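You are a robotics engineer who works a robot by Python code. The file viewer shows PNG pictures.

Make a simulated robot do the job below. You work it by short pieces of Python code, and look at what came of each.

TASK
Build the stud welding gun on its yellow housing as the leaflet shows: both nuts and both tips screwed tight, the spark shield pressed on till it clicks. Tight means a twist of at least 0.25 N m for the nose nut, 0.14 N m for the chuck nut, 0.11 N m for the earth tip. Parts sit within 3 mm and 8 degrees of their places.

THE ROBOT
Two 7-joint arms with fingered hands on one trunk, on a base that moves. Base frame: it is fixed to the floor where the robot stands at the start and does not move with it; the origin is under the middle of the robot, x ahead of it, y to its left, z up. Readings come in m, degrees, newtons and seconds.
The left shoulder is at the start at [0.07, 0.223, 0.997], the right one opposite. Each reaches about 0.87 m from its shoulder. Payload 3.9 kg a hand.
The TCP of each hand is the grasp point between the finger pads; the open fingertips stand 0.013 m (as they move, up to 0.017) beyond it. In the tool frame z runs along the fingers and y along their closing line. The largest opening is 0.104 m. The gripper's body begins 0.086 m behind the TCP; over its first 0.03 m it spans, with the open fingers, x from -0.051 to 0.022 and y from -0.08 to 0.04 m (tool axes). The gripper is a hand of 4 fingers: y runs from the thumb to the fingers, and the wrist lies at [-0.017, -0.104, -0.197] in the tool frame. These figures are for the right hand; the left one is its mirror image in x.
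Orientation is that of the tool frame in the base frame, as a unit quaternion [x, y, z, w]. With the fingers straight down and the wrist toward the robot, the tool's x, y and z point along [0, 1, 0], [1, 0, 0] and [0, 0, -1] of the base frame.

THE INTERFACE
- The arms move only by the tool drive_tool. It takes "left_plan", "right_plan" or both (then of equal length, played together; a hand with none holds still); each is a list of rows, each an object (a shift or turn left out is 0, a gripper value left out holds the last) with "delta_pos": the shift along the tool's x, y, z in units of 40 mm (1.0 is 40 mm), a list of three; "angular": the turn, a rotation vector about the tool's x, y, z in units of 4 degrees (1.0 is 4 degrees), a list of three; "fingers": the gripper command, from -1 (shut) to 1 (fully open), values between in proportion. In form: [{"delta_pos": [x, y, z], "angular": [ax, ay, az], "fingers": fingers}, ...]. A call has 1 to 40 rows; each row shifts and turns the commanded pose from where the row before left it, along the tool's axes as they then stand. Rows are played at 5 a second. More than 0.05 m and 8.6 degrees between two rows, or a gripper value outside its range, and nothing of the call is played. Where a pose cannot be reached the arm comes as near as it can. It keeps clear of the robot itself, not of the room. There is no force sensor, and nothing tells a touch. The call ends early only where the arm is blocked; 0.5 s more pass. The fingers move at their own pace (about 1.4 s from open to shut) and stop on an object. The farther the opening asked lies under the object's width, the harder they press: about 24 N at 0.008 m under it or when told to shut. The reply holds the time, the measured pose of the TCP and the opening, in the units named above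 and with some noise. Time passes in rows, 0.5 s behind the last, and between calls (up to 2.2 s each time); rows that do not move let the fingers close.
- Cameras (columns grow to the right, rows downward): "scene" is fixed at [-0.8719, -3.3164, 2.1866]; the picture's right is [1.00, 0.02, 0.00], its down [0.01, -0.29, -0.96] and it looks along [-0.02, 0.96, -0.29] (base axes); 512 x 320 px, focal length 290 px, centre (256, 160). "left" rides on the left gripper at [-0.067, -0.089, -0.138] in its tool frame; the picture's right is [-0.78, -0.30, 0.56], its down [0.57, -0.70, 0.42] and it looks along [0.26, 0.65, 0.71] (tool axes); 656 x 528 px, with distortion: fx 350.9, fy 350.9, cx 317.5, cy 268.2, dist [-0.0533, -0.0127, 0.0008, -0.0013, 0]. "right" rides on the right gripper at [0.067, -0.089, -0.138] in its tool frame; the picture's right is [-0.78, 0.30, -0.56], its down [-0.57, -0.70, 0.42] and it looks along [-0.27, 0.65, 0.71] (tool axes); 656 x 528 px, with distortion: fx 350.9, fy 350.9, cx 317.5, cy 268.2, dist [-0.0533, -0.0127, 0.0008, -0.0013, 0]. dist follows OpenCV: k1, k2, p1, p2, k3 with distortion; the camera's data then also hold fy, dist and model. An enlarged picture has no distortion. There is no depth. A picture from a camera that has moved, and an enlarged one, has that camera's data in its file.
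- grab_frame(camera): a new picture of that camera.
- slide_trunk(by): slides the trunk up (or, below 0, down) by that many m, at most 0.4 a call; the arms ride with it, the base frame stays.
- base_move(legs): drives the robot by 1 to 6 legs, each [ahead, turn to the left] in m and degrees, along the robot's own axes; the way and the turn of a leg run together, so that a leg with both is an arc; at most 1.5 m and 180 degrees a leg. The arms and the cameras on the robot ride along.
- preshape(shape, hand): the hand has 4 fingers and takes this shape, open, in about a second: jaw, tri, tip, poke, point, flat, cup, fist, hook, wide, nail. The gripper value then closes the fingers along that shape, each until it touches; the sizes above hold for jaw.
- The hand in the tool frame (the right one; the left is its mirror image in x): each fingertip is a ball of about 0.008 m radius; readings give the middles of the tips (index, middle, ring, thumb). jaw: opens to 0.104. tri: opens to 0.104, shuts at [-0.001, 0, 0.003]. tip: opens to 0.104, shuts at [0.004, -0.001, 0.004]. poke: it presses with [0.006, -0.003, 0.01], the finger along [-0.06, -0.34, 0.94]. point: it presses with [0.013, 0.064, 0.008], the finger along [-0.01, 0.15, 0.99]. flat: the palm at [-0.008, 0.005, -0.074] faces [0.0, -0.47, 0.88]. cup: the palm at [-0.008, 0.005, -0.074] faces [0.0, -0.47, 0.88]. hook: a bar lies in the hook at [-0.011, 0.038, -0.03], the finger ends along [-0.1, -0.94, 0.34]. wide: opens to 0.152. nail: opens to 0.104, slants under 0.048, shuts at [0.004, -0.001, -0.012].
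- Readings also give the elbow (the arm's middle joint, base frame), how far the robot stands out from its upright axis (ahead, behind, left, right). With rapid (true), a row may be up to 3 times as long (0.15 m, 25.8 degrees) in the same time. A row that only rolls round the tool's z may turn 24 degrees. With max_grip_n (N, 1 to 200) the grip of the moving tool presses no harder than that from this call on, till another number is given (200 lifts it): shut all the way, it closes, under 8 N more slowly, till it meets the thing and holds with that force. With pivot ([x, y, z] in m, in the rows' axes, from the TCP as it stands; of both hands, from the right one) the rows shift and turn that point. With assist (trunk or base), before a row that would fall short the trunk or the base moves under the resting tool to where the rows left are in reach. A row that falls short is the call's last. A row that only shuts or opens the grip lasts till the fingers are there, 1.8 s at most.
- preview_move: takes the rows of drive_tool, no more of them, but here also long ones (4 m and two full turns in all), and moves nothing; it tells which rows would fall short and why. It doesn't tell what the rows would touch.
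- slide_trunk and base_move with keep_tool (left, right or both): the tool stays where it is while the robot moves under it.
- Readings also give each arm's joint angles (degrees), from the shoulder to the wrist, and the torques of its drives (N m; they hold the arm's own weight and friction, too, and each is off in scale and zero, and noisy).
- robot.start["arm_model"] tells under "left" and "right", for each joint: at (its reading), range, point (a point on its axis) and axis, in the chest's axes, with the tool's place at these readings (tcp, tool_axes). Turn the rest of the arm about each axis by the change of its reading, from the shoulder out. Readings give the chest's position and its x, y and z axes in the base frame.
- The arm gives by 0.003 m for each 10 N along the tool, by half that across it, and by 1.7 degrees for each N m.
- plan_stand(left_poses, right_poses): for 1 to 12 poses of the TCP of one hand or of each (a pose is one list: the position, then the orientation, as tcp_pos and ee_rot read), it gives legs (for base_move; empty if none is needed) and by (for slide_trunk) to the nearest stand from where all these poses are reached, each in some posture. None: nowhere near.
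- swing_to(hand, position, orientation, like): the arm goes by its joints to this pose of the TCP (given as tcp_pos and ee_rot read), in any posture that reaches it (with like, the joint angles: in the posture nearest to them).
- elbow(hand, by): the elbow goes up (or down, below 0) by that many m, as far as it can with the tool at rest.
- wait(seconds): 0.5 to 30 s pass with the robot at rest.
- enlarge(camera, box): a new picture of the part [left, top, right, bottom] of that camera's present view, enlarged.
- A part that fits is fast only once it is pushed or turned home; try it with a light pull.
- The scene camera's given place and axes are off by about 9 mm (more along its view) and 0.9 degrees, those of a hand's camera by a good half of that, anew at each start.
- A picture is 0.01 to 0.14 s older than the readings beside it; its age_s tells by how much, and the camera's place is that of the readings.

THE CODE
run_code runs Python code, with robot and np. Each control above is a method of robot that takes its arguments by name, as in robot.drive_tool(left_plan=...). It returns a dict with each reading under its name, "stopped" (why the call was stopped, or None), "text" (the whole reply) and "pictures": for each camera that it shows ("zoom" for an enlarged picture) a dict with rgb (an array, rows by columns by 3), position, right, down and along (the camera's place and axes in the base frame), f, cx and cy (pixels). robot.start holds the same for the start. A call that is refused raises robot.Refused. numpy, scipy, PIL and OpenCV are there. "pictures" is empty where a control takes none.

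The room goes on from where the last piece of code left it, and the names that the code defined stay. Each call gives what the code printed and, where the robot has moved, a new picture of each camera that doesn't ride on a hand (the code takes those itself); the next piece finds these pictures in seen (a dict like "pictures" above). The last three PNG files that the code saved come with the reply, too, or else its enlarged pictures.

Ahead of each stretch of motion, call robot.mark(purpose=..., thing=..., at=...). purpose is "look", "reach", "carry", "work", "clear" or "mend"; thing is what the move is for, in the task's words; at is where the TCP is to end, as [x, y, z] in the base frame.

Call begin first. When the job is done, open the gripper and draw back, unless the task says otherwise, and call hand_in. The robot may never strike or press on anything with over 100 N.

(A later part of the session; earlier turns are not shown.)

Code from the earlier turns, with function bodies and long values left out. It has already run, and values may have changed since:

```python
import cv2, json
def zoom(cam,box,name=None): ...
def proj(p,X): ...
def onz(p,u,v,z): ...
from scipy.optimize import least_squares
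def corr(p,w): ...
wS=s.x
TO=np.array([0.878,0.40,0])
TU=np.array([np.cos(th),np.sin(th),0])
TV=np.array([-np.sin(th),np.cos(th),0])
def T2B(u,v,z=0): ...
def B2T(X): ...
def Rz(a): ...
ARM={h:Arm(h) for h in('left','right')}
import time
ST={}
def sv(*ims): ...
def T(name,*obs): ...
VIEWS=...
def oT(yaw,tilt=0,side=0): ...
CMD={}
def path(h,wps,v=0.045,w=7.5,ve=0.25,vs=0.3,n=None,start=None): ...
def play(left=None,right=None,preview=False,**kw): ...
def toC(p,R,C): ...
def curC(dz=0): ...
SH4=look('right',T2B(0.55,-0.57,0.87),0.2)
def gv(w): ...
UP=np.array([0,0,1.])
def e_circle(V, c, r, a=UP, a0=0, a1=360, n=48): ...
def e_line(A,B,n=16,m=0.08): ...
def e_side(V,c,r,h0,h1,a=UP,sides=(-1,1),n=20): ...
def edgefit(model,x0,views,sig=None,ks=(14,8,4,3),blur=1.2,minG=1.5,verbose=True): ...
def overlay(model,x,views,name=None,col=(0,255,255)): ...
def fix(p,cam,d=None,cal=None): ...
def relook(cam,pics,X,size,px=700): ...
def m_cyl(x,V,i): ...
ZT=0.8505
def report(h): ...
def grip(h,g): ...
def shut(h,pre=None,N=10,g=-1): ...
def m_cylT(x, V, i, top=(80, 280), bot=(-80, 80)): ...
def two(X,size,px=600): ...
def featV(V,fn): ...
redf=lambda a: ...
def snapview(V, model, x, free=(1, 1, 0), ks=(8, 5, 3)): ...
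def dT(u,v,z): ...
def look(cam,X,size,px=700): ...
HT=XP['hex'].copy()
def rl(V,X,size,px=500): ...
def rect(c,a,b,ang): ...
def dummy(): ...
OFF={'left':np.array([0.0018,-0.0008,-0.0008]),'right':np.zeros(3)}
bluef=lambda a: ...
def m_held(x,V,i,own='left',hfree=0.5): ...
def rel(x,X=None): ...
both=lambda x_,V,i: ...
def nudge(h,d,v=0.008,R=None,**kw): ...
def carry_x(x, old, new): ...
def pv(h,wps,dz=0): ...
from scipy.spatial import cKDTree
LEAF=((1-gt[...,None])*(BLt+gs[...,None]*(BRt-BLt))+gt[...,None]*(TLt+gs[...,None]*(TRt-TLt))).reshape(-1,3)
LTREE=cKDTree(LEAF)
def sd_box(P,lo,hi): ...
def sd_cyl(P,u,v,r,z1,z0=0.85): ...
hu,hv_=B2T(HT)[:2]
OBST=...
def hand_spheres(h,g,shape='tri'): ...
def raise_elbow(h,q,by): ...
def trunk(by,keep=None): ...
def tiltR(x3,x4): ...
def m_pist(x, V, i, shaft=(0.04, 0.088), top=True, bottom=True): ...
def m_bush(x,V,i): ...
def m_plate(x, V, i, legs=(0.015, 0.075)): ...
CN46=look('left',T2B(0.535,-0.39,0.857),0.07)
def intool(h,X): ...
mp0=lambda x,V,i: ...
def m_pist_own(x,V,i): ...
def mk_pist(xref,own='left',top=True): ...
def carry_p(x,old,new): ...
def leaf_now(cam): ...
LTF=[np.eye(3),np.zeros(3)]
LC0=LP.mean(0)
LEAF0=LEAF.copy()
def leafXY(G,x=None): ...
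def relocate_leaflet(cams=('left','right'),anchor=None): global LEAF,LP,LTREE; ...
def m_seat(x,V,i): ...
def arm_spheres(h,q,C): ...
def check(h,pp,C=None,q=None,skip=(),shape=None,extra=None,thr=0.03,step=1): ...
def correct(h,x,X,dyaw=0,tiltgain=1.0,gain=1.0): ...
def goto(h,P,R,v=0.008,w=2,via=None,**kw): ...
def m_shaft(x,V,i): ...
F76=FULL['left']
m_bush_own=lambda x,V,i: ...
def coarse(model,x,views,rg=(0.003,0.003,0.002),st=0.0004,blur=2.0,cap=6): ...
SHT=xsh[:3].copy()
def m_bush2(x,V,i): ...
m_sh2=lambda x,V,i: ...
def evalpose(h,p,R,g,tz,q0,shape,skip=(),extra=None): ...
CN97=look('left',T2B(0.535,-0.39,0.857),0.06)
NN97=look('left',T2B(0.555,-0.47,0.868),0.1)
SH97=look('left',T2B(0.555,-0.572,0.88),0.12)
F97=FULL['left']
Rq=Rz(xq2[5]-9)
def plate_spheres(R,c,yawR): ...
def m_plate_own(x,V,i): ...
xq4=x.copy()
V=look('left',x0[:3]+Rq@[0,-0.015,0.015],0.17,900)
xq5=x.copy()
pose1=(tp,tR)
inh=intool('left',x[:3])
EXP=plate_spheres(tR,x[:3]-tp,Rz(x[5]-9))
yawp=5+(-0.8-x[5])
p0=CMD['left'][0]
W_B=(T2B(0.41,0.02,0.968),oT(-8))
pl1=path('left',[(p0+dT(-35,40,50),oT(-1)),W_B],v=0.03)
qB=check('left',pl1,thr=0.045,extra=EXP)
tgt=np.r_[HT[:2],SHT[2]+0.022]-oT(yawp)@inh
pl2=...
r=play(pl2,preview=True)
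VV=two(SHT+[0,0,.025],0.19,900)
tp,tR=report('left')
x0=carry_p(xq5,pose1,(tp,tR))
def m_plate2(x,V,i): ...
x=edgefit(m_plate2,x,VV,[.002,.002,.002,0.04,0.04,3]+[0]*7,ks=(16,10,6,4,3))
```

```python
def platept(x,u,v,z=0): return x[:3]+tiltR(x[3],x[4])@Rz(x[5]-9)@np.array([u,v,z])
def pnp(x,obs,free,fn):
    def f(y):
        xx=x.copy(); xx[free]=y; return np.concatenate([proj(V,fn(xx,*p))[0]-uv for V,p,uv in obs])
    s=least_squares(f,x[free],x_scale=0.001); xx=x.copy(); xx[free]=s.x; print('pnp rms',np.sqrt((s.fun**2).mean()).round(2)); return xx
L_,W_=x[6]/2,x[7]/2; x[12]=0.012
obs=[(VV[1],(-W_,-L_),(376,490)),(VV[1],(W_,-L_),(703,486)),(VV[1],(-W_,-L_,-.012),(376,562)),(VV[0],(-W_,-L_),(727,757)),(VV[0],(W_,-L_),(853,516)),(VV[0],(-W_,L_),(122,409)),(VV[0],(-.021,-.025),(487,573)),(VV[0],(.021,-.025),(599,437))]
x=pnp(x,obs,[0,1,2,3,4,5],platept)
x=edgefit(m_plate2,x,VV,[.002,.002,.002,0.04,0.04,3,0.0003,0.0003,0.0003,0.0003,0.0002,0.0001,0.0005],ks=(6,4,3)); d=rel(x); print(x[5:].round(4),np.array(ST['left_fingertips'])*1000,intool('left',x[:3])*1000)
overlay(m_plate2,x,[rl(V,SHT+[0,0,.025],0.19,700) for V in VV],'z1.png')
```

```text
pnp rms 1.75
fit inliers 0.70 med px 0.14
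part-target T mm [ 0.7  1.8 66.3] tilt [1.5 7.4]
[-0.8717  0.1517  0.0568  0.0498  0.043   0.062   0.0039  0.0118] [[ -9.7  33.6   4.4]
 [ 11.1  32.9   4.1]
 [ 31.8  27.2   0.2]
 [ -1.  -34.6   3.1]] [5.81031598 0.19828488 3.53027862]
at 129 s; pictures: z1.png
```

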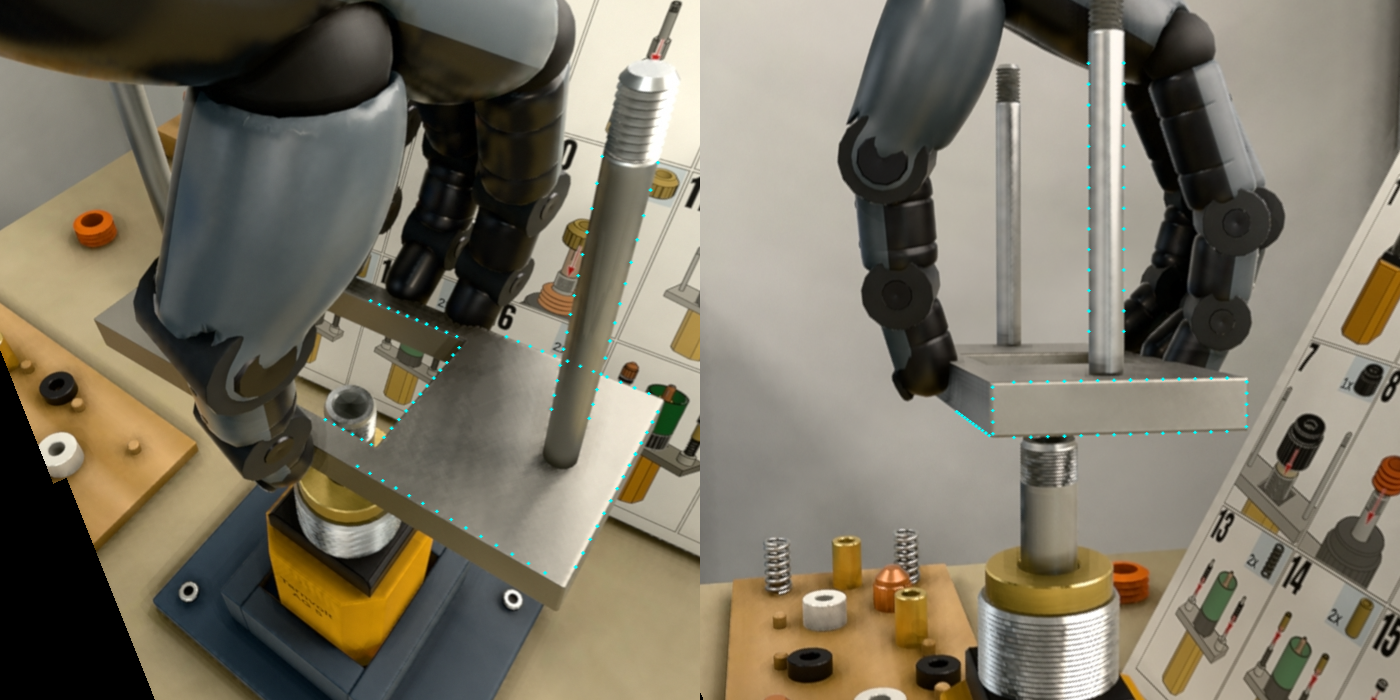

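```python
xq6=x.copy(); old=(tp,tR)
P1,R1_=correct('left',x,HT+[0,0,0.052],dyaw=-0.8-x[5])
pl=path('left',[(P1,R1_),(P1-UP*0.036,)],v=0.014,w=3,vs=0.5,ve=0.3)
q=check('left',pl,thr=0.02); r=play(pl,preview=True)
if 'every row' in r['text']: play(pl)
VV=two(HT+[0,0,.035],0.19,900); tp,tR=report('left'); x0=carry_p(xq6,old,(tp,tR)); rel(x0); print(x0[5],np.array(ST['left_fingertips'])*1000)
x=edgefit(m_plate2,x0,VV,[.002,.002,.002,0.04,0.04,3]+[0]*7,ks=(20,14,8,4,3)); d=rel(x); print(x[5])
overlay(m_plate2,x,[rl(V,HT+[0,0,.025],0.17,700) for V in VV],'z1.png')
```

```text
left 7 rows; ik True jmargin 14 q [ 19.  33. -63. 116.  -7. -96.  82.] elb [-0.01 -0.06  1.17] {'thread': (4, 6, 'hand12'), 'shaft': (0, 3, 'hand12'), 'bush2': (-4, 6, 'hand12')}
7 every row is in reach
left fingertips at the last pose, as now bent (base frame): [[0.986, -0.038, 1.001], [0.99, -0.018, 1.004], [0.989, 0.004, 1.01], [0.921, -0.012, 1.002]]
left t 130.8 T [ 0.143  -0.4032  1.0068] err mm [-0.9  2.1  1.1] deg [-0.39  0.09 -0.19] open 0.046 q [18.8, 33.5, -62.6, 116.3, -6.9, -96.1, 81.8] elb [-0.01 -0.06  1.18]
loc l130.8 96 rms 0.88 [0.57 0.69 0.02] [-0.053 -0.143 -0.083]
loc r130.8 172 rms 0.43 [ 0.2   0.67 -0.33] [ 0.021  0.032 -0.036]
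left true-cmd mm [-0.7  3.1  1.9] deg [-0.32  0.05 -0.16]
part-target T mm [ 2.  -0.4 16.9] tilt [-0.1  0.1]
-0.8568999586233523 [[ -9.7  33.6   4.4]
 [ 11.1  32.9   4.1]
 [ 31.8  27.2   0.2]
 [ -0.7 -34.6   2.8]]
fit inliers 0.69 med px 0.27
part-target T mm [ 1.7  0.  17.1] tilt [0.2 0.5]
-1.503738600915291
at 131 s; pictures: scene, z1.png
```

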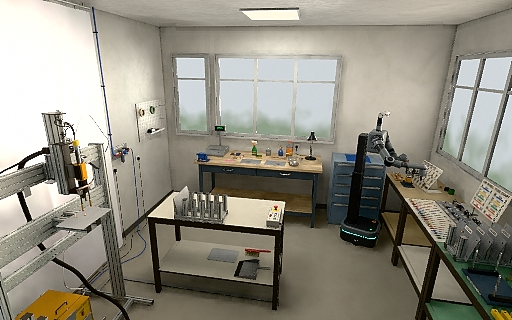

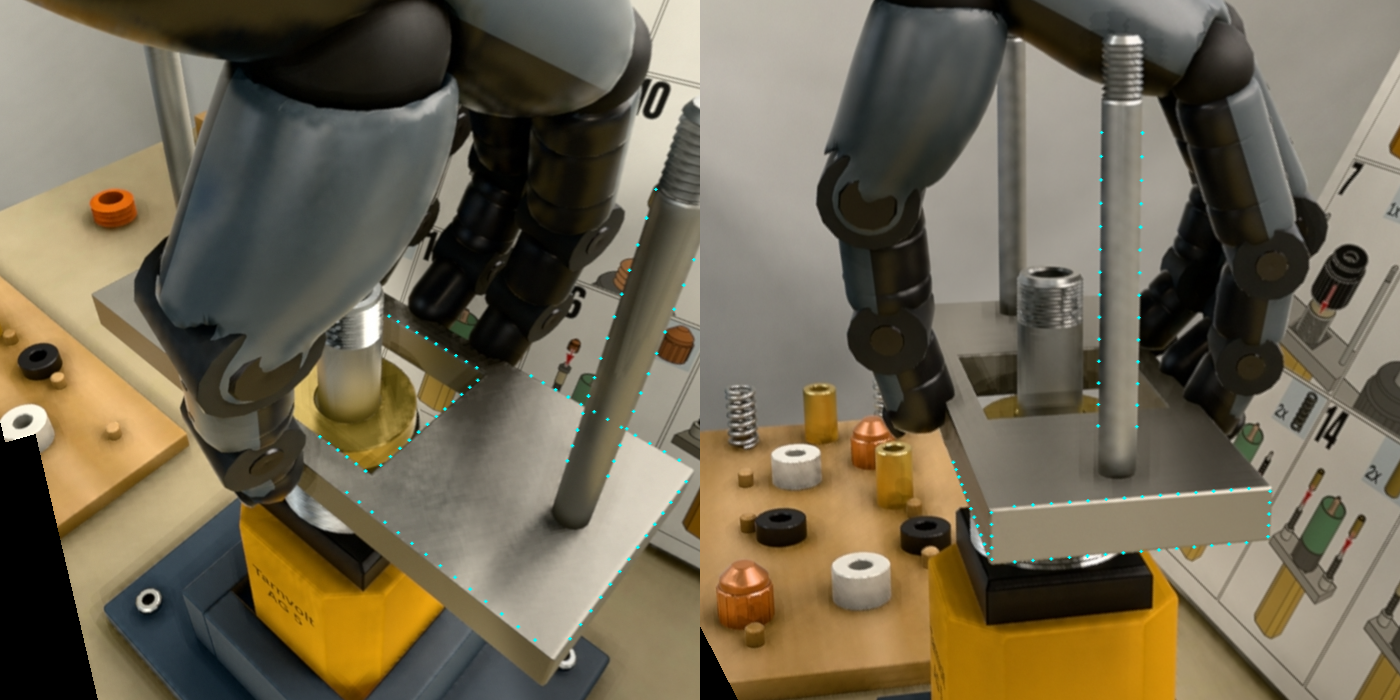

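```python
xq6=x.copy(); old=(tp,tR)
P1,R1_=correct('left',x,HT+[0,0,0.016],dyaw=-0.8-x[5],tiltgain=0.7)
play([(P1,R1_,-1)]+[(P1-UP*z,R1_,-1) for z in(0.004,0.012,0.021,0.026)])
VV=two(HT+[0,0,.015],0.19,900); tp,tR=report('left'); x0=carry_p(xq6,old,(tp,tR)); rel(x0); print(x0[5])
x=edgefit(m_plate2,x0,VV,[.002,.002,.002,0.04,0.04,3]+[0]*7,ks=(14,8,4,3)); d=rel(x); print(x[5])
overlay(m_plate2,x,[rl(V,HT+[0,0,.0],0.17,700) for V in VV],'z1.png')
```

```text
left t 132.3 T [ 0.1401 -0.4009  0.9791] err mm [-1.8  4.6  0.6] deg [-0.14 -0.18  0.15] open 0.046 q [18.4, 32.9, -65.1, 112.4, -8.7, -93.8, 84.9] elb [-0.02 -0.06  1.17]
loc l132.3 94 rms 0.71 [ 0.75  0.78 -0.37] [-0.11  -0.014  0.047]
loc r132.3 166 rms 0.43 [ 0.23  0.64 -0.33] [ 0.025  0.026 -0.032]
left true-cmd mm [-1.9  4.6  1.4] deg [-0.17 -0.25  0.15]
part-target T mm [ -1.5   1.3 -10.5] tilt [-0.2 -0. ]
-0.4882456290236137
fit inliers 0.63 med px 0.28
part-target T mm [ -1.3   1.1 -10.9] tilt [-0.2  0.8]
-0.22144552753964744
at 132 s; pictures: scene, z1.png
```

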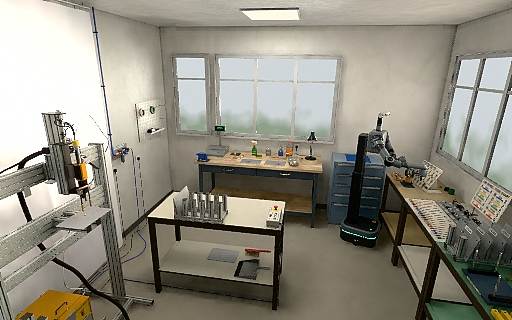

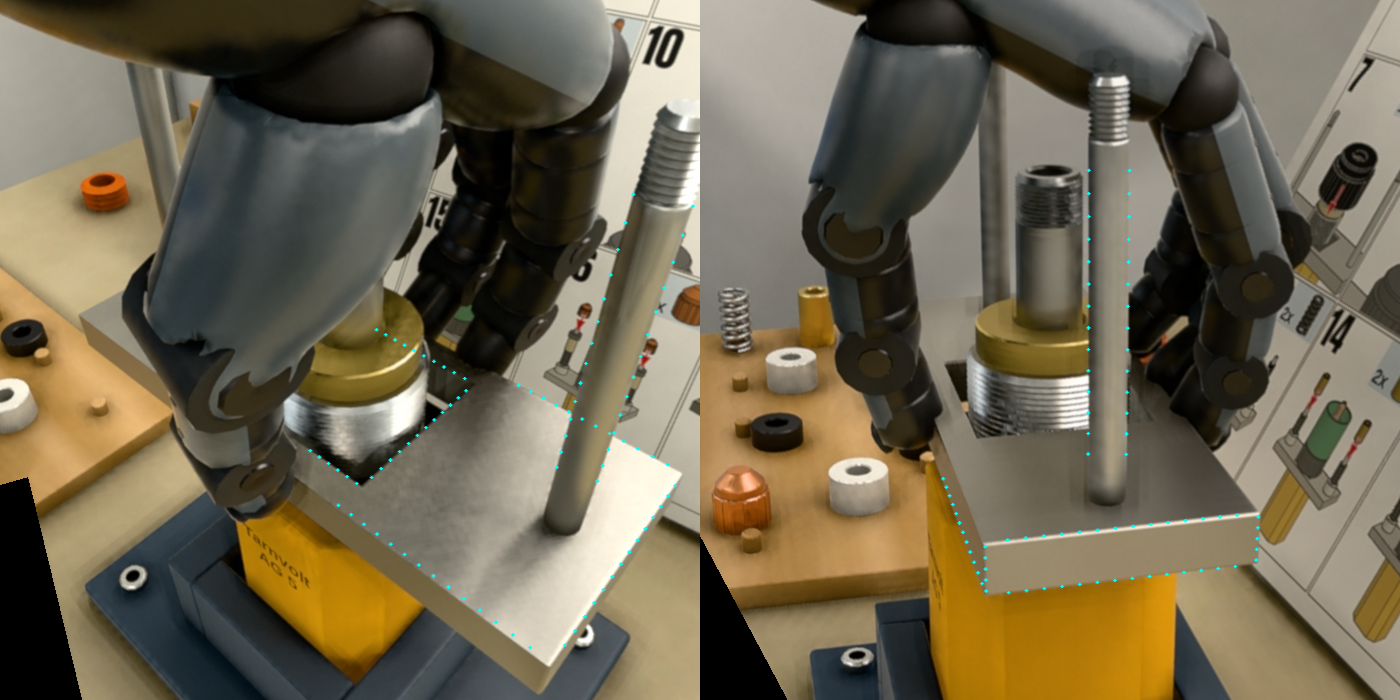

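```python
VV=two(HT+[0,0,.015],0.19,900); tp,tR=report('left')
x=edgefit(m_plate2,x,VV,[.002,.002,.002,0.04,0.04,3]+[0]*7,ks=(14,8,4,3)); d=rel(x); print(x[5])
xq6=x.copy(); old=(tp,tR)
P1,R1_=correct('left',x,HT+[0,0,-0.011],dyaw=(-0.8-x[5])*0.7,tiltgain=0.5)
play([(P1,R1_,-1),(P1-UP*0.0005,R1_,-1)]+[(P1-UP*z,R1_,-1) for z in(0.003,0.006,0.009,0.0118)]); print(ST['left_joint torques'])
VV=two(HT+[0,0,.01],0.19,900); tp,tR=report('left'); x0=carry_p(xq6,old,(tp,tR)); rel(x0)
x=edgefit(m_plate2,x0,VV,[.002,.002,.002,0.04,0.04,3]+[0]*7,ks=(14,8,4,3)); d=rel(x); print(x[5])
overlay(m_plate2,x,[rl(V,HT+[0,0,-.005],0.17,700) for V in VV],'z1.png')
```

```text
left true-cmd mm [-1.9  4.6  1.4] deg [-0.17 -0.25  0.15]
fit inliers 0.63 med px 0.29
part-target T mm [ -1.3   1.1 -10.9] tilt [-0.2  0.8]
-0.2349699757732657
left t 134.0 T [ 0.1401 -0.4032  0.9671] err mm [-3.3  3.6  0.5] deg [-0.12 -0.14 -0.08] open 0.046 q [18.5, 32.3, -65.7, 109.9, -8.9, -92.2, 84.9] elb [-0.02 -0.06  1.17]
[9.79, -0.01, 4.2, 7.24, -1.89, 0.0, 0.14]
loc l134.0 118 rms 0.74 [-0.13  0.55  0.86] [-0.12  -0.141 -0.001]
loc r134.0 154 rms 0.44 [ 0.26  0.59 -0.41] [ 0.022  0.024 -0.033]
left true-cmd mm [-2.2  4.2  1.1] deg [-0.09 -0.22  0.03]
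part-target T mm [ -0.2  -0.5 -23. ] tilt [-0.1  0.3]
fit inliers 0.57 med px 0.32
part-target T mm [ -0.3  -0.4 -23.2] tilt [0.1 0.2]
-0.7321535274004313
at 134 s; pictures: scene, z1.png
```

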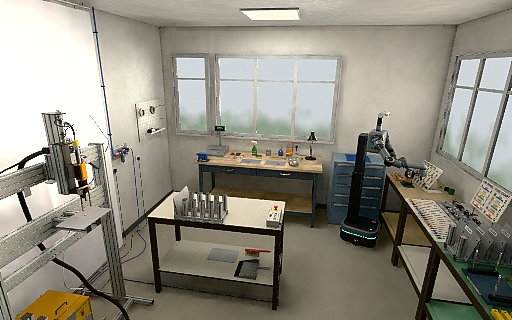

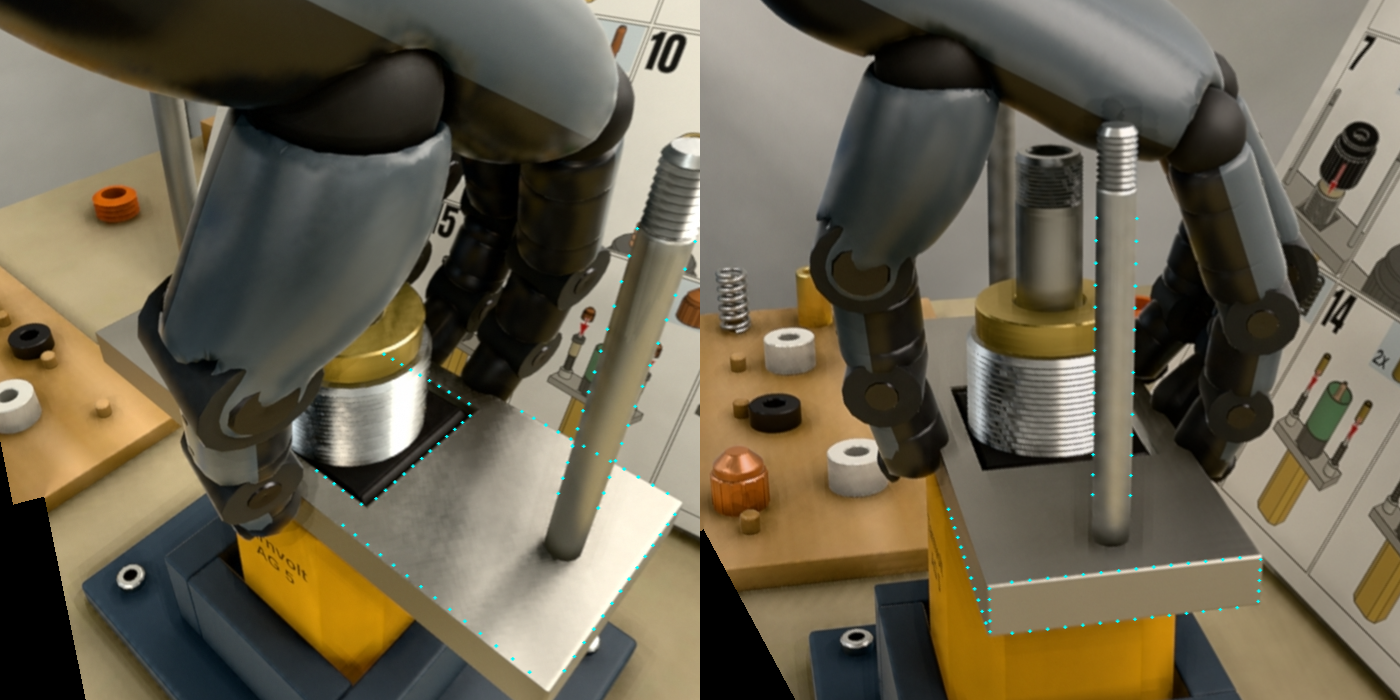

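```python
xqF=x.copy(); robot.mark(purpose='clear',thing='foot plate (step 6)',at=(CMD['left'][0]+UP*0.1).round(3).tolist())
play(grip('left',gv(0.074)))
CNp,NNp,SHp=T2B(0.535,-0.39,0.857),T2B(0.555,-0.47,0.868),T2B(0.555,-0.572,0.88)
vc=[rl(CN97,CNp,0.05,450),rl(CN46,CNp,0.05,450),relook(*VIEWS['L3'],CNp,0.05,450)]
vn=[rl(NN97,NNp,0.09,450),relook(*VIEWS['L3'],NNp,0.09,450),rl(SH4,NNp,0.09,450)]
vh=[rl(SH97,SHp,0.11,450),relook(*VIEWS['L3'],SHp,0.11,450),rl(SH4,SHp,0.11,450)]
sv(('z1.png',np.vstack([np.hstack([V['rgb'] for V in vv]) for vv in(vc,vn,vh)])))
```

```text
left t 135.5 T [ 0.1401 -0.4034  0.967 ] err mm [-3.3  3.4  0.4] deg [-0.12 -0.14 -0.08] open 0.0735 q [18.5, 32.3, -65.7, 109.9, -8.9, -92.1, 84.9] elb [-0.02 -0.06  1.17]
at 135 s; pictures: scene, z1.png
```

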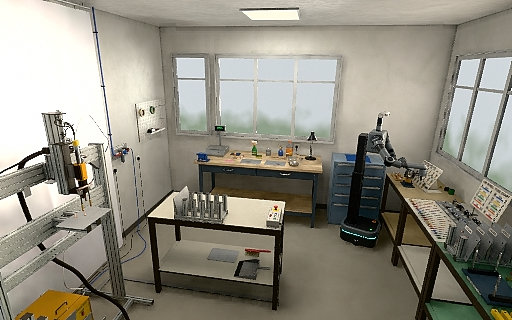

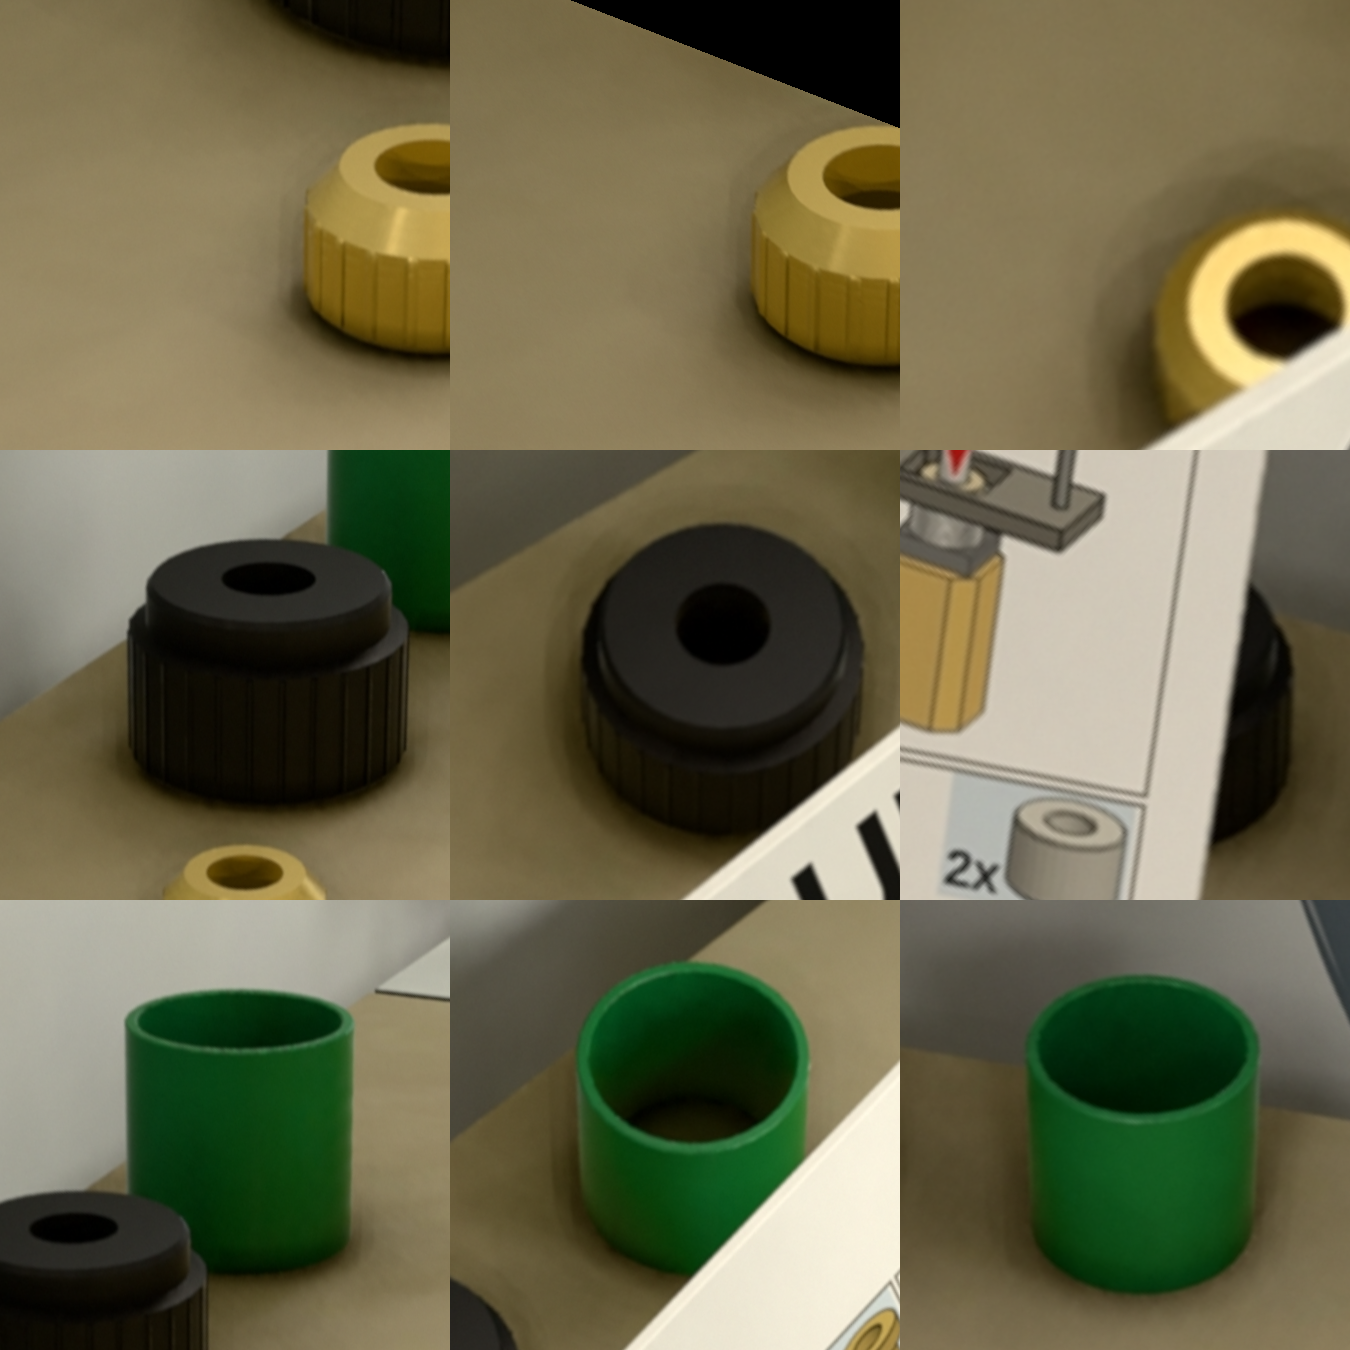

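```python
CNT=T('chuck nut top',(vc[0],429,167),(vc[1],885-450,177),(vc[2],1286-900,305))
NNT=T('nose top',(vn[0],269,578-450),(vn[1],723-450,623-450))
SDT=T('shield top',(vh[0],240,1021-900),(vh[1],693-450,1057-900),(vh[2],1143-900,1048-900))
vc=[rl(CN97,CNT-UP*.008,0.05,450),rl(CN46,CNT-UP*.008,0.05,450),relook(*VIEWS['L3'],CNT-UP*.008,0.05,450)]
def m_step(x,V,i):
    # top centre(3), tilt(2), top r, body r, depth of the shoulder, height, hole r
    a=tiltR(x[3],x[4])[:,2]; c=x[:3]
    return [e_circle(V,c,x[5],a,100,260,20),e_circle(V,c,x[9],a,0,360,24),e_circle(V,c-a*x[8],x[6]-0.0004,a,-75,75,20)]+e_side(V,c,x[6],-x[8]+0.0015,-x[7]-0.001,a,n=10)
xcn=edgefit(m_step,np.r_[CNT,0,0,0.010,0.014,0.005,0.017,0.006],vc,[.002,.002,.002,0,0,.002,.002,0,.003,.002],ks=(14,8,5,3)); print(B2T(xcn[:3]).round(4),xcn[5:].round(4))
vn=[rl(NN97,NNT-UP*.018,0.09,450),relook(*VIEWS['L3'],NNT-UP*.018,0.09,450),rl(SH97,NNT-UP*.018,0.09,450)]
xnn=edgefit(m_step,np.r_[NNT,0,0,0.024,0.028,0.011,0.037,0.009],vn[:2],[.002,.002,.002,0,0,.002,.002,0,.003,.002],ks=(14,8,5,3),minG=0.8); print(B2T(xnn[:3]).round(4),xnn[5:].round(4))
xsd=edgefit(m_cyl,np.r_[SDT,0.0275,0.058],vh,[.002,.002,.002,.002,.003],ks=(14,8,5,3)); print(B2T(xsd[:3]).round(4),xsd[3:].round(4))
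sv(('z1.png',np.vstack([overlay(m_step,xcn,vc),overlay(m_step,xnn,vn)])))
for uv in[(204,570),(190,660)]: print(B2T(onz(SH4,*uv,ZT+0.002)).round(3))
print(B2T(onz(fix(F97,'left'),595,374,ZT+.002)).round(3),B2T(onz(fix(F97,'left'),637,74,ZT+.002)).round(3),'leaflet corners',[B2T(LEAF[i]).round(3) for i in(0,59,44*60,45*60-1)])
```

```text
chuck nut top [ 1.3233 -0.0747  0.8656] T [ 0.514 -0.399  0.866] [0.0003 0.0005 0.0002]
nose top [ 1.3462 -0.1585  0.8869] T [ 0.55  -0.478  0.887] [0.0004 0.0004]
shield top [ 1.3344 -0.2563  0.9057] T [ 0.553 -0.577  0.906] [0.0006 0.0002 0.0005]
fit inliers 0.43 med px 0.42
[ 0.5138 -0.3991  0.8658] [0.0104 0.0142 0.005  0.0152 0.0066]
fit inliers 0.42 med px 0.30
[ 0.5497 -0.4781  0.8868] [0.0237 0.0281 0.011  0.0362 0.0091]
fit inliers 0.38 med px 0.19
[ 0.5538 -0.5766  0.9059] [0.0279 0.0543]
[ 0.472 -0.549  0.852]
[ 0.44  -0.554  0.852]
[ 0.417 -0.153  0.852] [ 0.463 -0.569  0.852] leaflet corners [array([ 0.226, -0.176,  0.859]), array([ 0.268, -0.588,  0.865]), array([ 0.376, -0.157,  1.116]), array([ 0.42 , -0.573,  1.119])]
at 135 s; pictures: z1.png
```

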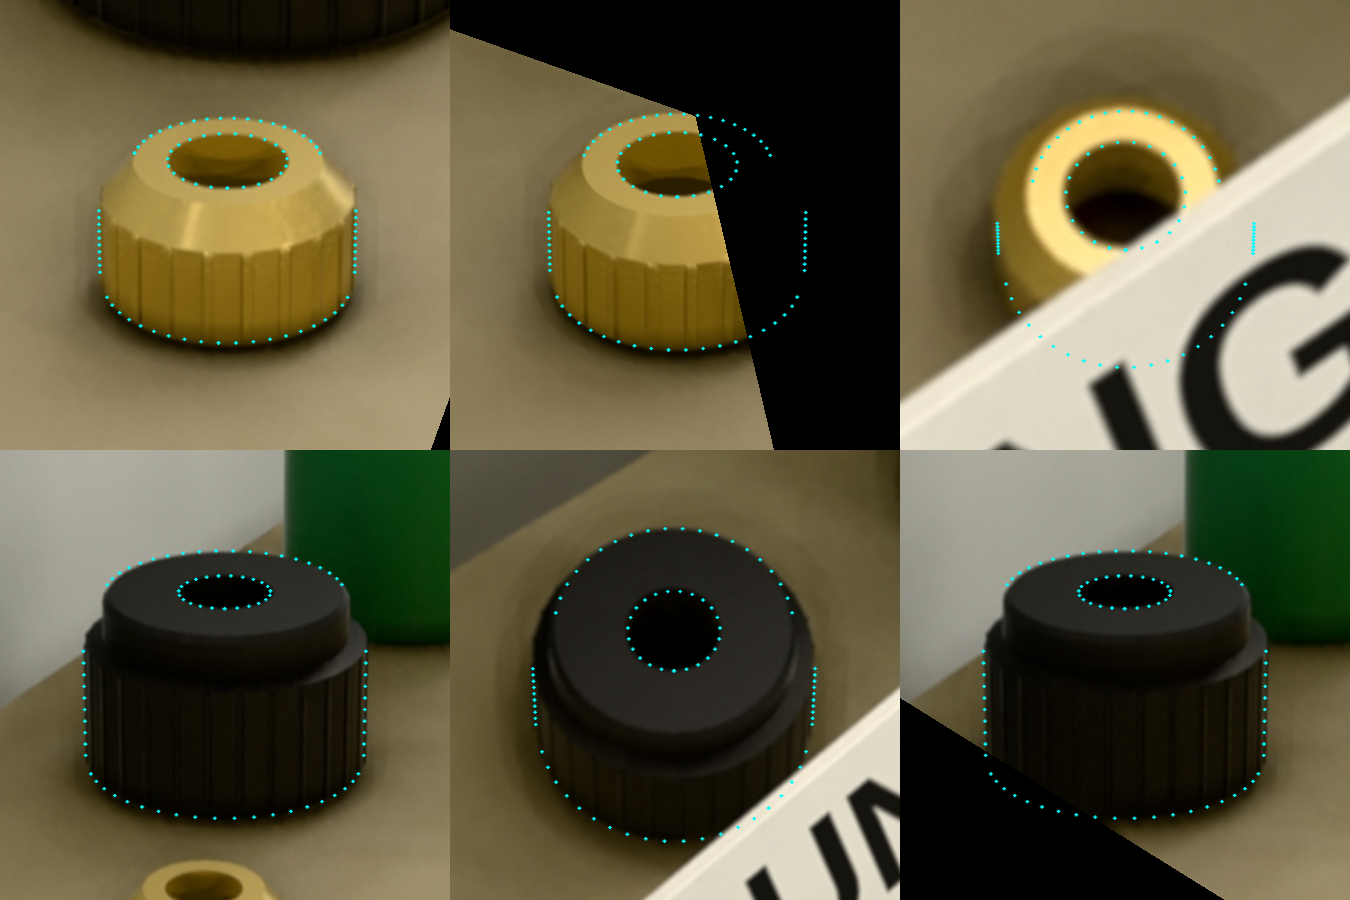

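```python
CNT,NNT,SDT=xcn[:3].copy(),xnn[:3].copy(),xsd[:3].copy()
OBST['nose']=('c',0.5497,-0.4781,0.028,0.887); OBST['shield']=('c',0.5538,-0.5766,0.028,0.906); OBST['cnut']=('c',0.5138,-0.3991,0.0145,0.866)
OBST['rib']=('b',(0.32,-0.505,0),(0.455,-0.235,1.04)); OBST['chart2']=('b',(0.4,-1.5,0),(0.65,-1.0,1.25))
for nm,s in(('legL',1),('legR',-1)):
    a_=B2T(platept(xqF,0,s*0.062)); OBST[nm]=('c',a_[0],a_[1],0.004,1.053)
OBST['plate']=('b',(hu-0.03,hv_-0.077,0.953),(hu+0.03,hv_+0.077,0.965))
def support(h): h=np.radians(h); return 0.138*abs(np.cos(h))+0.13*abs(np.sin(h))+0.1
def standC(hd,vs,z,gap=0.03):
    ub=-0.01-gap-support(hd); vb=vs-(0.07*np.sin(np.radians(hd))-0.223*np.cos(np.radians(hd))); b=T2B(ub,vb); return (np.array([b[0],b[1],z]),Rz(hd-9))
def selfmotion(h,q,n=40,step=5):
    a=ARM[h]; p,R,_,_=a.fk(q); out=[q]
    for sg in(1,-1):
        qq=q.copy(); prev=None
        for i in range(n):
            p1,R1,Ps,As=a.fk(qq); nn=np.linalg.svd(np.vstack([np.cross(As,p1-Ps).T,0.25*As.T]))[2][-1]
            nn=nn*(sg*np.sign(nn[2]+1e-9) if prev is None else np.sign(nn@prev)); prev=nn; q2,ok=a.ik(p,R,qq+nn*step*2,it=12,marg=6)
            if not ok or np.abs(q2-qq).max()<1.5: break
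            qq=q2; out.append(qq)
    return out
def clearq(h,q,C,p,R,g,shape,skip):
    S=hand_spheres(h,g,shape); Pa,ra,la,Ps=arm_spheres(h,q,C); P=np.vstack([p+S[:,:3]@R.T,Pa]); rr=np.r_[S[:,3],ra]; PT_=np.stack([(P-TO)@TU,(P-TO)@TV,P[:,2]],1)
    D={'leaflet':(LTREE.query(P)[0]-0.003-rr).min()}
    for n in('rib','wall','sill','bench2','legR','chart2'): o=OBST[n]; D[n]=((sd_box(PT_,o[1],o[2]) if o[0]=='b' else sd_cyl(PT_,*o[1:]))-rr).min()
    k=min(D,key=D.get); return D[k],k
SEEDS=[np.array([60,60,-40,50,90,-55,-50.]),np.array([60,60,-40,50,-90,55,110.]),np.array([60,60,40,50,60,-55,-50.]),np.array([60,60,40,50,-120,55,110.])]
def bestq(h,p,R,C,g,shape='tri',skip=()):
    a=ARM[h]; pc,Rc=toC(p,R,C)
    if np.linalg.norm(pc+Rc@[-.017,-.104,-.197]-a.P[0]*0-np.array([.07,-.223,0]))>0.655: return None
    b=None
    for s in SEEDS:
        q,ok=a.ik(pc,Rc,s,it=30,marg=6)
        if not ok or q[3]<28: continue
        for qq in selfmotion(h,q,n=12,step=7):
            if qq[3]<30: continue
            c,k=clearq(h,qq,C,p,R,g,shape,skip)
            if b is None or c>b[0]: b=(c,k,qq)
    return b
t0=time.time(); out=[]
for hd in(90,):
  for vs in(-0.65,-0.75,-0.85):
    for z in(1.12,1.25):
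      C=standC(hd,vs,z)
      for yaw in(50,70,90,110):
        for side in(-20,0,20):
          R=oT(yaw,6,side); b=bestq('right',np.r_[CNT[:2],0.863],R,C,-0.2)
          if b: out.append((round(b[0]*1000),b[1],hd,vs,z,yaw,side,b[2].round().tolist()))
out.sort(key=lambda t:-t[0])
for o in out[:12]: print(o)
print(time.time()-t0); dummy()
```

```text
(3, 'rib', 90, -0.65, 1.12, 110, -20, [-9.0, 54.0, 64.0, 51.0, -107.0, 81.0, 84.0])
(3, 'rib', 90, -0.65, 1.25, 110, -20, [-21.0, 69.0, 1.0, 39.0, -32.0, 50.0, 61.0])
(3, 'rib', 90, -0.75, 1.12, 110, -20, [-12.0, 87.0, -13.0, 43.0, -26.0, 50.0, 76.0])
(-14, 'rib', 90, -0.65, 1.12, 90, 0, [-34.0, 83.0, 12.0, 43.0, -33.0, 59.0, 100.0])
(-18, 'rib', 90, -0.65, 1.12, 70, 20, [-23.0, 79.0, 8.0, 33.0, -33.0, 65.0, 120.0])
(-18, 'rib', 90, -0.75, 1.12, 70, 20, [9.0, 81.0, 3.0, 35.0, 115.0, -64.0, -36.0])
(-22, 'leaflet', 90, -0.65, 1.25, 90, 0, [-4.0, 85.0, -26.0, 38.0, 158.0, -51.0, -81.0])
(-23, 'rib', 90, -0.65, 1.12, 90, -20, [87.0, 127.0, -141.0, 80.0, 15.0, 22.0, 61.0])
(-23, 'rib', 90, -0.65, 1.25, 90, -20, [-37.0, 76.0, -2.0, 61.0, -14.0, 21.0, 71.0])
(-23, 'rib', 90, -0.75, 1.12, 90, -20, [-35.0, 100.0, -9.0, 63.0, -6.0, 22.0, 88.0])
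(-23, 'rib', 90, -0.75, 1.25, 90, -20, [7.0, 43.0, 58.0, 43.0, -127.0, 54.0, 94.0])
(-23, 'rib', 90, -0.85, 1.12, 90, -20, [23.0, 57.0, 45.0, 37.0, -133.0, 59.0, 109.0])
17.285529613494873
at 135 s; pictures: n.png
```

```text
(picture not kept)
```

```python
zs3=corr(zoom('scene',[415,165,465,200]),wS)
A=relook('left',[F97],T2B(0.43,-0.3,0.9),0.3,600); B=relook('left',[F76],T2B(0.42,-0.25,0.88),0.25,600)
sv(('z1.png',np.hstack([A['rgb'],B['rgb']])),('z2.png',cv2.resize(zs3['rgb'],None,fx=2,fy=2,interpolation=cv2.INTER_CUBIC)))
```

```text
at 135 s; pictures: z1.png, z2.png
```

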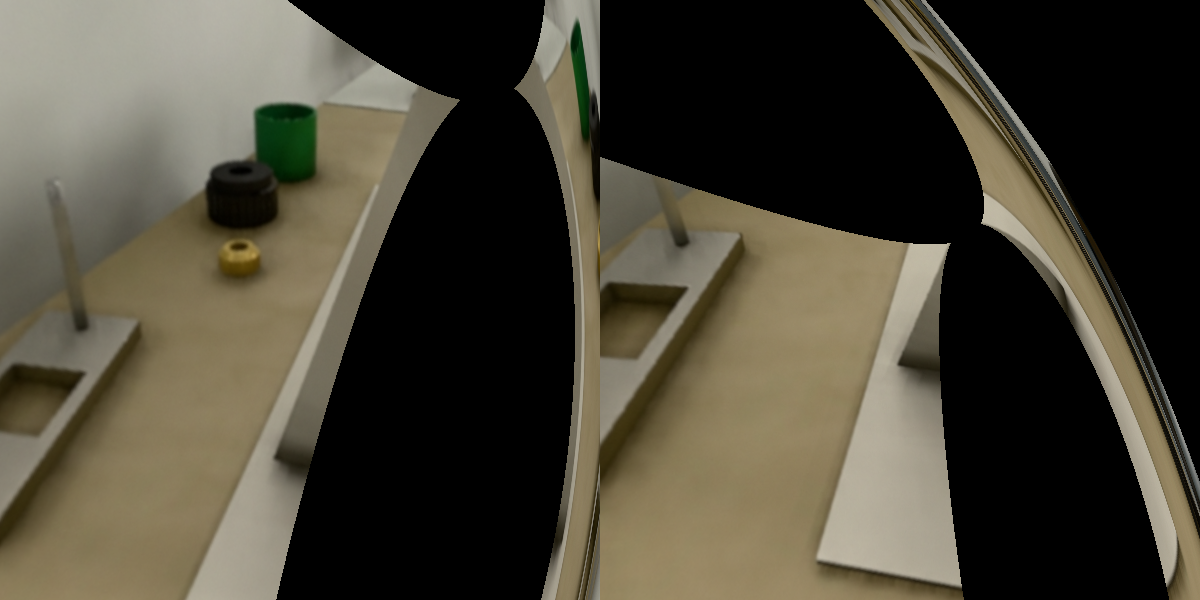

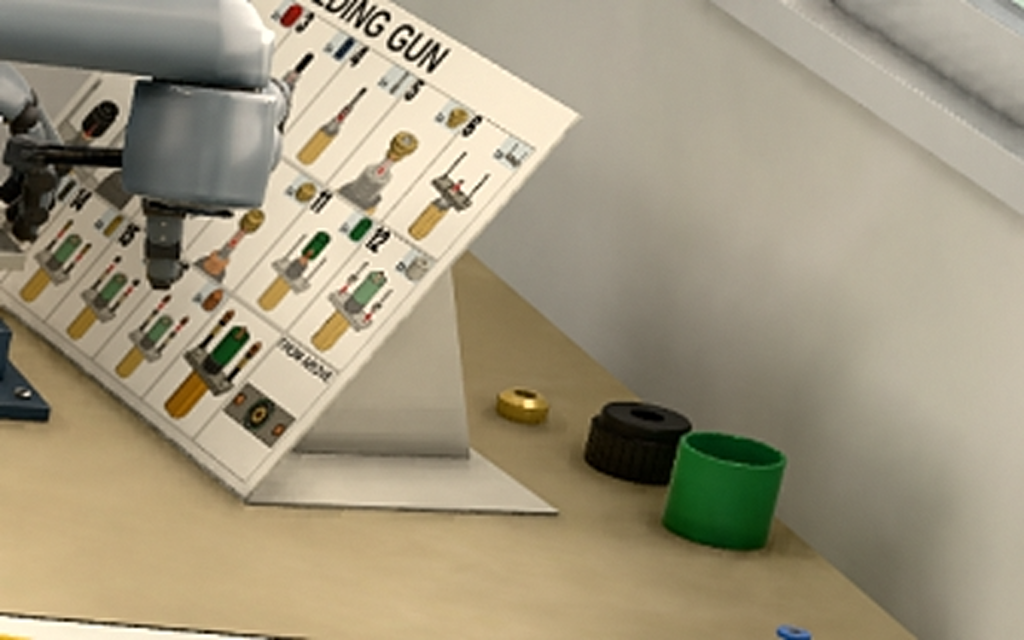

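```python
def wedge():
    P=[]
    for v in np.linspace(-0.24,-0.487,36):
        f=(v+0.24)/(-0.247); ub=0.418+0.028*f; uf=0.232+0.026*f
        for z in np.linspace(0.852,1.07,32):
            b=ub-0.30*(z-0.85); fr2=uf+0.58*(z-0.86)
            if b<fr2: continue
            for u in (np.arange(fr2,b+1e-6,0.007) if f<0.01 or f>0.99 else [b]): P.append(T2B(u,v,z))
    return np.array(P)
WEDGE0=(wedge()-LC0-LTF[1])@LTF[0]+LC0
LEAF0=np.vstack([LEAF0[:2700],WEDGE0]); LEAF=(LEAF0-LC0)@LTF[0].T+LC0+LTF[1]; LTREE=cKDTree(LEAF)
OBST['rib']=('b',(0.27,-0.57,0),(0.44,-0.16,0.853))
def clearq(h,q,C,p,R,g,shape,skip):
    S=hand_spheres(h,g,shape); Pa,ra,la,Ps=arm_spheres(h,q,C); P=np.vstack([p+S[:,:3]@R.T,Pa]); rr=np.r_[S[:,3],ra]; PT_=np.stack([(P-TO)@TU,(P-TO)@TV,P[:,2]],1); lab=['h%d'%i for i in range(len(S))]+la
    d=LTREE.query(P)[0]-0.003-rr; D={'leaf '+lab[d.argmin()]:d.min()}
    for n in('wall','sill','bench2','legR','chart2'): o=OBST[n]; d=((sd_box(PT_,o[1],o[2]) if o[0]=='b' else sd_cyl(PT_,*o[1:]))-rr); D[n+' '+lab[d.argmin()]]=d.min()
    k=min(D,key=D.get); return D[k],k
def search(X,hds,vss,zs_,yaws,sides,tilt,g,top=10,gap=0.03):
    out=[]
    for hd in hds:
      for vs in vss:
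        for z in zs_:
          C=standC(hd,vs,z,gap)
          for yaw in yaws:
            for side in sides:
              b=bestq('right',X,oT(yaw,tilt,side),C,g)
              if b: out.append((round(b[0]*1000),b[1],hd,vs,z,yaw,side,b[2].round().astype(int).tolist()))
    out.sort(key=lambda t:-t[0])
    for o in out[:top]: print(o)
t0=time.time()
search(np.r_[CNT[:2],0.863],(90,),(-0.6,-0.7,-0.8),(1.1,1.22),(60,75,90,105),(-30,-15,0,15,30),7,-0.2)
print('nose'); search(np.r_[NNT[:2],0.873],(90,),(-0.65,-0.75,-0.85),(1.1,1.22),(45,60,75,90),(-15,0,15),8,0.3)
print(time.time()-t0); dummy()
```

```text
(43, 'wall h21', 90, -0.7, 1.1, 60, 30, [-15, 81, -4, 31, -23, 61, 130])
(40, 'leaf fore', 90, -0.6, 1.1, 60, 30, [-36, 73, 27, 38, -37, 67, 129])
(35, 'leaf h25', 90, -0.7, 1.1, 75, 15, [-12, 85, -9, 31, -27, 63, 117])
(34, 'leaf h25', 90, -0.7, 1.1, 105, -15, [-28, 82, 15, 46, -41, 56, 87])
(31, 'leaf fore', 90, -0.6, 1.1, 105, -15, [-42, 68, 42, 54, -57, 64, 86])
(27, 'leaf fore', 90, -0.6, 1.1, 75, 15, [-38, 76, 27, 40, -40, 67, 116])
(27, 'leaf h26', 90, -0.6, 1.1, 105, -30, [-30, 49, 61, 69, -90, 64, 87])
(27, 'leaf h25', 90, -0.7, 1.1, 90, 0, [-19, 86, 1, 38, -34, 59, 103])
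(27, 'leaf h26', 90, -0.7, 1.1, 105, -30, [-8, 49, 60, 64, -111, 68, 91])
(27, 'leaf h26', 90, -0.7, 1.22, 105, -30, [-27, 69, 8, 55, -37, 31, 66])
nose
(62, 'wall h9', 90, -0.65, 1.1, 90, -15, [-45, 66, 48, 54, -63, 57, 98])
(62, 'wall h9', 90, -0.65, 1.22, 90, -15, [-17, 49, 63, 44, -100, 66, 87])
(62, 'wall h9', 90, -0.75, 1.1, 90, -15, [36, 115, -103, 67, 37, 37, 60])
(62, 'wall h9', 90, -0.75, 1.22, 90, -15, [-20, 75, -3, 40, -29, 40, 82])
(62, 'wall h9', 90, -0.85, 1.1, 90, -15, [3, 88, -24, 35, -32, 45, 99])
(44, 'leaf h25', 90, -0.65, 1.1, 75, -15, [87, 136, -138, 75, 1, 25, 81])
(44, 'leaf h25', 90, -0.65, 1.22, 75, -15, [-14, 40, 71, 58, -118, 61, 105])
(44, 'leaf h25', 90, -0.75, 1.1, 75, -15, [69, 121, -126, 74, 20, 19, 78])
(44, 'leaf h25', 90, -0.75, 1.22, 75, -15, [-32, 93, -22, 65, 28, 13, 64])
(44, 'leaf h25', 90, -0.85, 1.1, 75, -15, [0, 101, -41, 51, -19, 26, 115])
47.80027413368225
at 135 s; pictures: n.png
```

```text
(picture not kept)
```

```python
SEEDS_ALL=list(SEEDS)
def bestq(h,p,R,C,g,shape='tri',skip=()):
    a=ARM[h]; pc,Rc=toC(p,R,C)
    if np.linalg.norm(pc+Rc@[-.017,-.104,-.197]-np.array([.07,-.223,0]))>0.645: return None
    b=None
    for s in SEEDS:
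        q,ok=a.ik(pc,Rc,s,it=30,marg=6)
        if not ok or q[3]<30 or q[5]*s[5]<0: continue
        for qq in selfmotion(h,q,n=10,step=7):
            if qq[3]<33 or qq[5]*s[5]<0 or abs(qq[5])<15: continue
            c,k=clearq(h,qq,C,p,R,g,shape,skip)
            if b is None or c>b[0]: b=(c,k,qq)
    return b
SEEDS=[np.array([10,80,-20,50,110,-55,-50.]),np.array([30,100,-80,60,150,-40,-50.])]
t0=time.time()
print('chuck nut'); search(np.r_[CNT[:2],0.863],(90,),(-0.68,-0.76,-0.84),(1.05,1.18),(55,70,85,100),(-20,0,15,30),7,-0.2,top=6,gap=0.025)
print('nose'); search(np.r_[NNT[:2],0.873],(90,),(-0.68,-0.76,-0.84),(1.1,1.22),(55,70,85),(-15,0,15),8,0.3,top=8,gap=0.025)
print(time.time()-t0); dummy()
```

```text
chuck nut
(18, 'leaf fore', 90, -0.76, 1.05, 55, 30, [-12, 79, 29, 56, 107, -58, -7])
(14, 'leaf fore', 90, -0.68, 1.05, 55, 30, [-29, 71, 49, 66, 104, -63, -8])
(11, 'leaf fore', 90, -0.84, 1.05, 55, 30, [24, 78, 4, 36, 100, -60, -11])
(3, 'leaf fore', 90, -0.68, 1.05, 70, 30, [-7, 79, 38, 40, 107, -81, -30])
(-1, 'leaf fore', 90, -0.76, 1.18, 55, 30, [1, 72, 12, 41, 113, -52, -24])
(-2, 'leaf fore', 90, -0.68, 1.18, 55, 30, [-22, 70, 28, 54, 118, -52, -25])
nose
(34, 'leaf fore', 90, -0.76, 1.1, 85, 0, [-16, 78, 33, 52, 103, -65, -49])
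(30, 'leaf fore', 90, -0.84, 1.1, 85, 0, [18, 79, 9, 34, 97, -66, -52])
(26, 'wall h21', 90, -0.68, 1.1, 55, 15, [-60, 79, 47, 68, 125, -43, -23])
(26, 'wall h21', 90, -0.76, 1.1, 55, 15, [-53, 97, 26, 58, 147, -37, -27])
(26, 'wall h21', 90, -0.76, 1.22, 55, 15, [-19, 76, 12, 52, 117, -38, -26])
(26, 'wall h21', 90, -0.84, 1.1, 55, 15, [-5, 94, -9, 51, 128, -40, -16])
(26, 'leaf fore', 90, -0.84, 1.22, 55, 15, [8, 71, 4, 37, 100, -44, -25])
(24, 'leaf fore', 90, -0.68, 1.22, 55, 15, [-33, 66, 33, 60, 109, -44, -29])
10.175321578979492
at 135 s; pictures: n.png
```

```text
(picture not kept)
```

```python
t0=time.time()
SEEDS=[np.array([-5,80,20,55,110,-55,-10.])]
print('chuck nut'); search(np.r_[CNT[:2],0.862],(90,),(-0.72,-0.77,-0.82),(1.0,1.06,1.12),(38,45,52,60),(28,35,42,50),4,-0.2,top=14,gap=0.025)
print(time.time()-t0); dummy()
```

```text
chuck nut
(39, 'leaf h11', 90, -0.72, 1.0, 38, 50, [-57, 88, 45, 62, 151, -42, -2])
(39, 'leaf h11', 90, -0.72, 1.06, 38, 50, [-37, 77, 37, 64, 131, -43, 2])
(39, 'leaf h11', 90, -0.72, 1.12, 38, 50, [-25, 68, 34, 60, 120, -46, -1])
(39, 'leaf h11', 90, -0.77, 1.06, 38, 50, [-25, 84, 21, 57, 139, -40, 0])
(39, 'leaf h11', 90, -0.77, 1.12, 38, 50, [-13, 70, 26, 55, 116, -45, 1])
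(39, 'leaf h11', 90, -0.82, 1.06, 38, 50, [-4, 84, 5, 50, 133, -41, 2])
(39, 'leaf h11', 90, -0.82, 1.12, 38, 50, [3, 70, 17, 45, 112, -46, 0])
(37, 'wall h21', 90, -0.72, 1.0, 45, 50, [-3, 63, 59, 61, 84, -78, 7])
(37, 'wall h21', 90, -0.72, 1.06, 45, 50, [-25, 79, 32, 52, 133, -55, -8])
(37, 'wall h21', 90, -0.72, 1.12, 45, 50, [-14, 70, 32, 47, 121, -58, -12])
(37, 'wall h21', 90, -0.77, 1.06, 45, 50, [-9, 84, 12, 43, 138, -54, -9])
(37, 'wall h21', 90, -0.77, 1.12, 45, 50, [2, 71, 24, 38, 116, -59, -12])
(36, 'bench2 upper', 90, -0.77, 1.0, 38, 50, [-41, 97, 26, 55, 158, -41, -4])
(36, 'bench2 upper', 90, -0.77, 1.0, 45, 50, [-14, 96, 3, 43, 158, -54, -10])
8.658084869384766
at 135 s; pictures: n.png
```

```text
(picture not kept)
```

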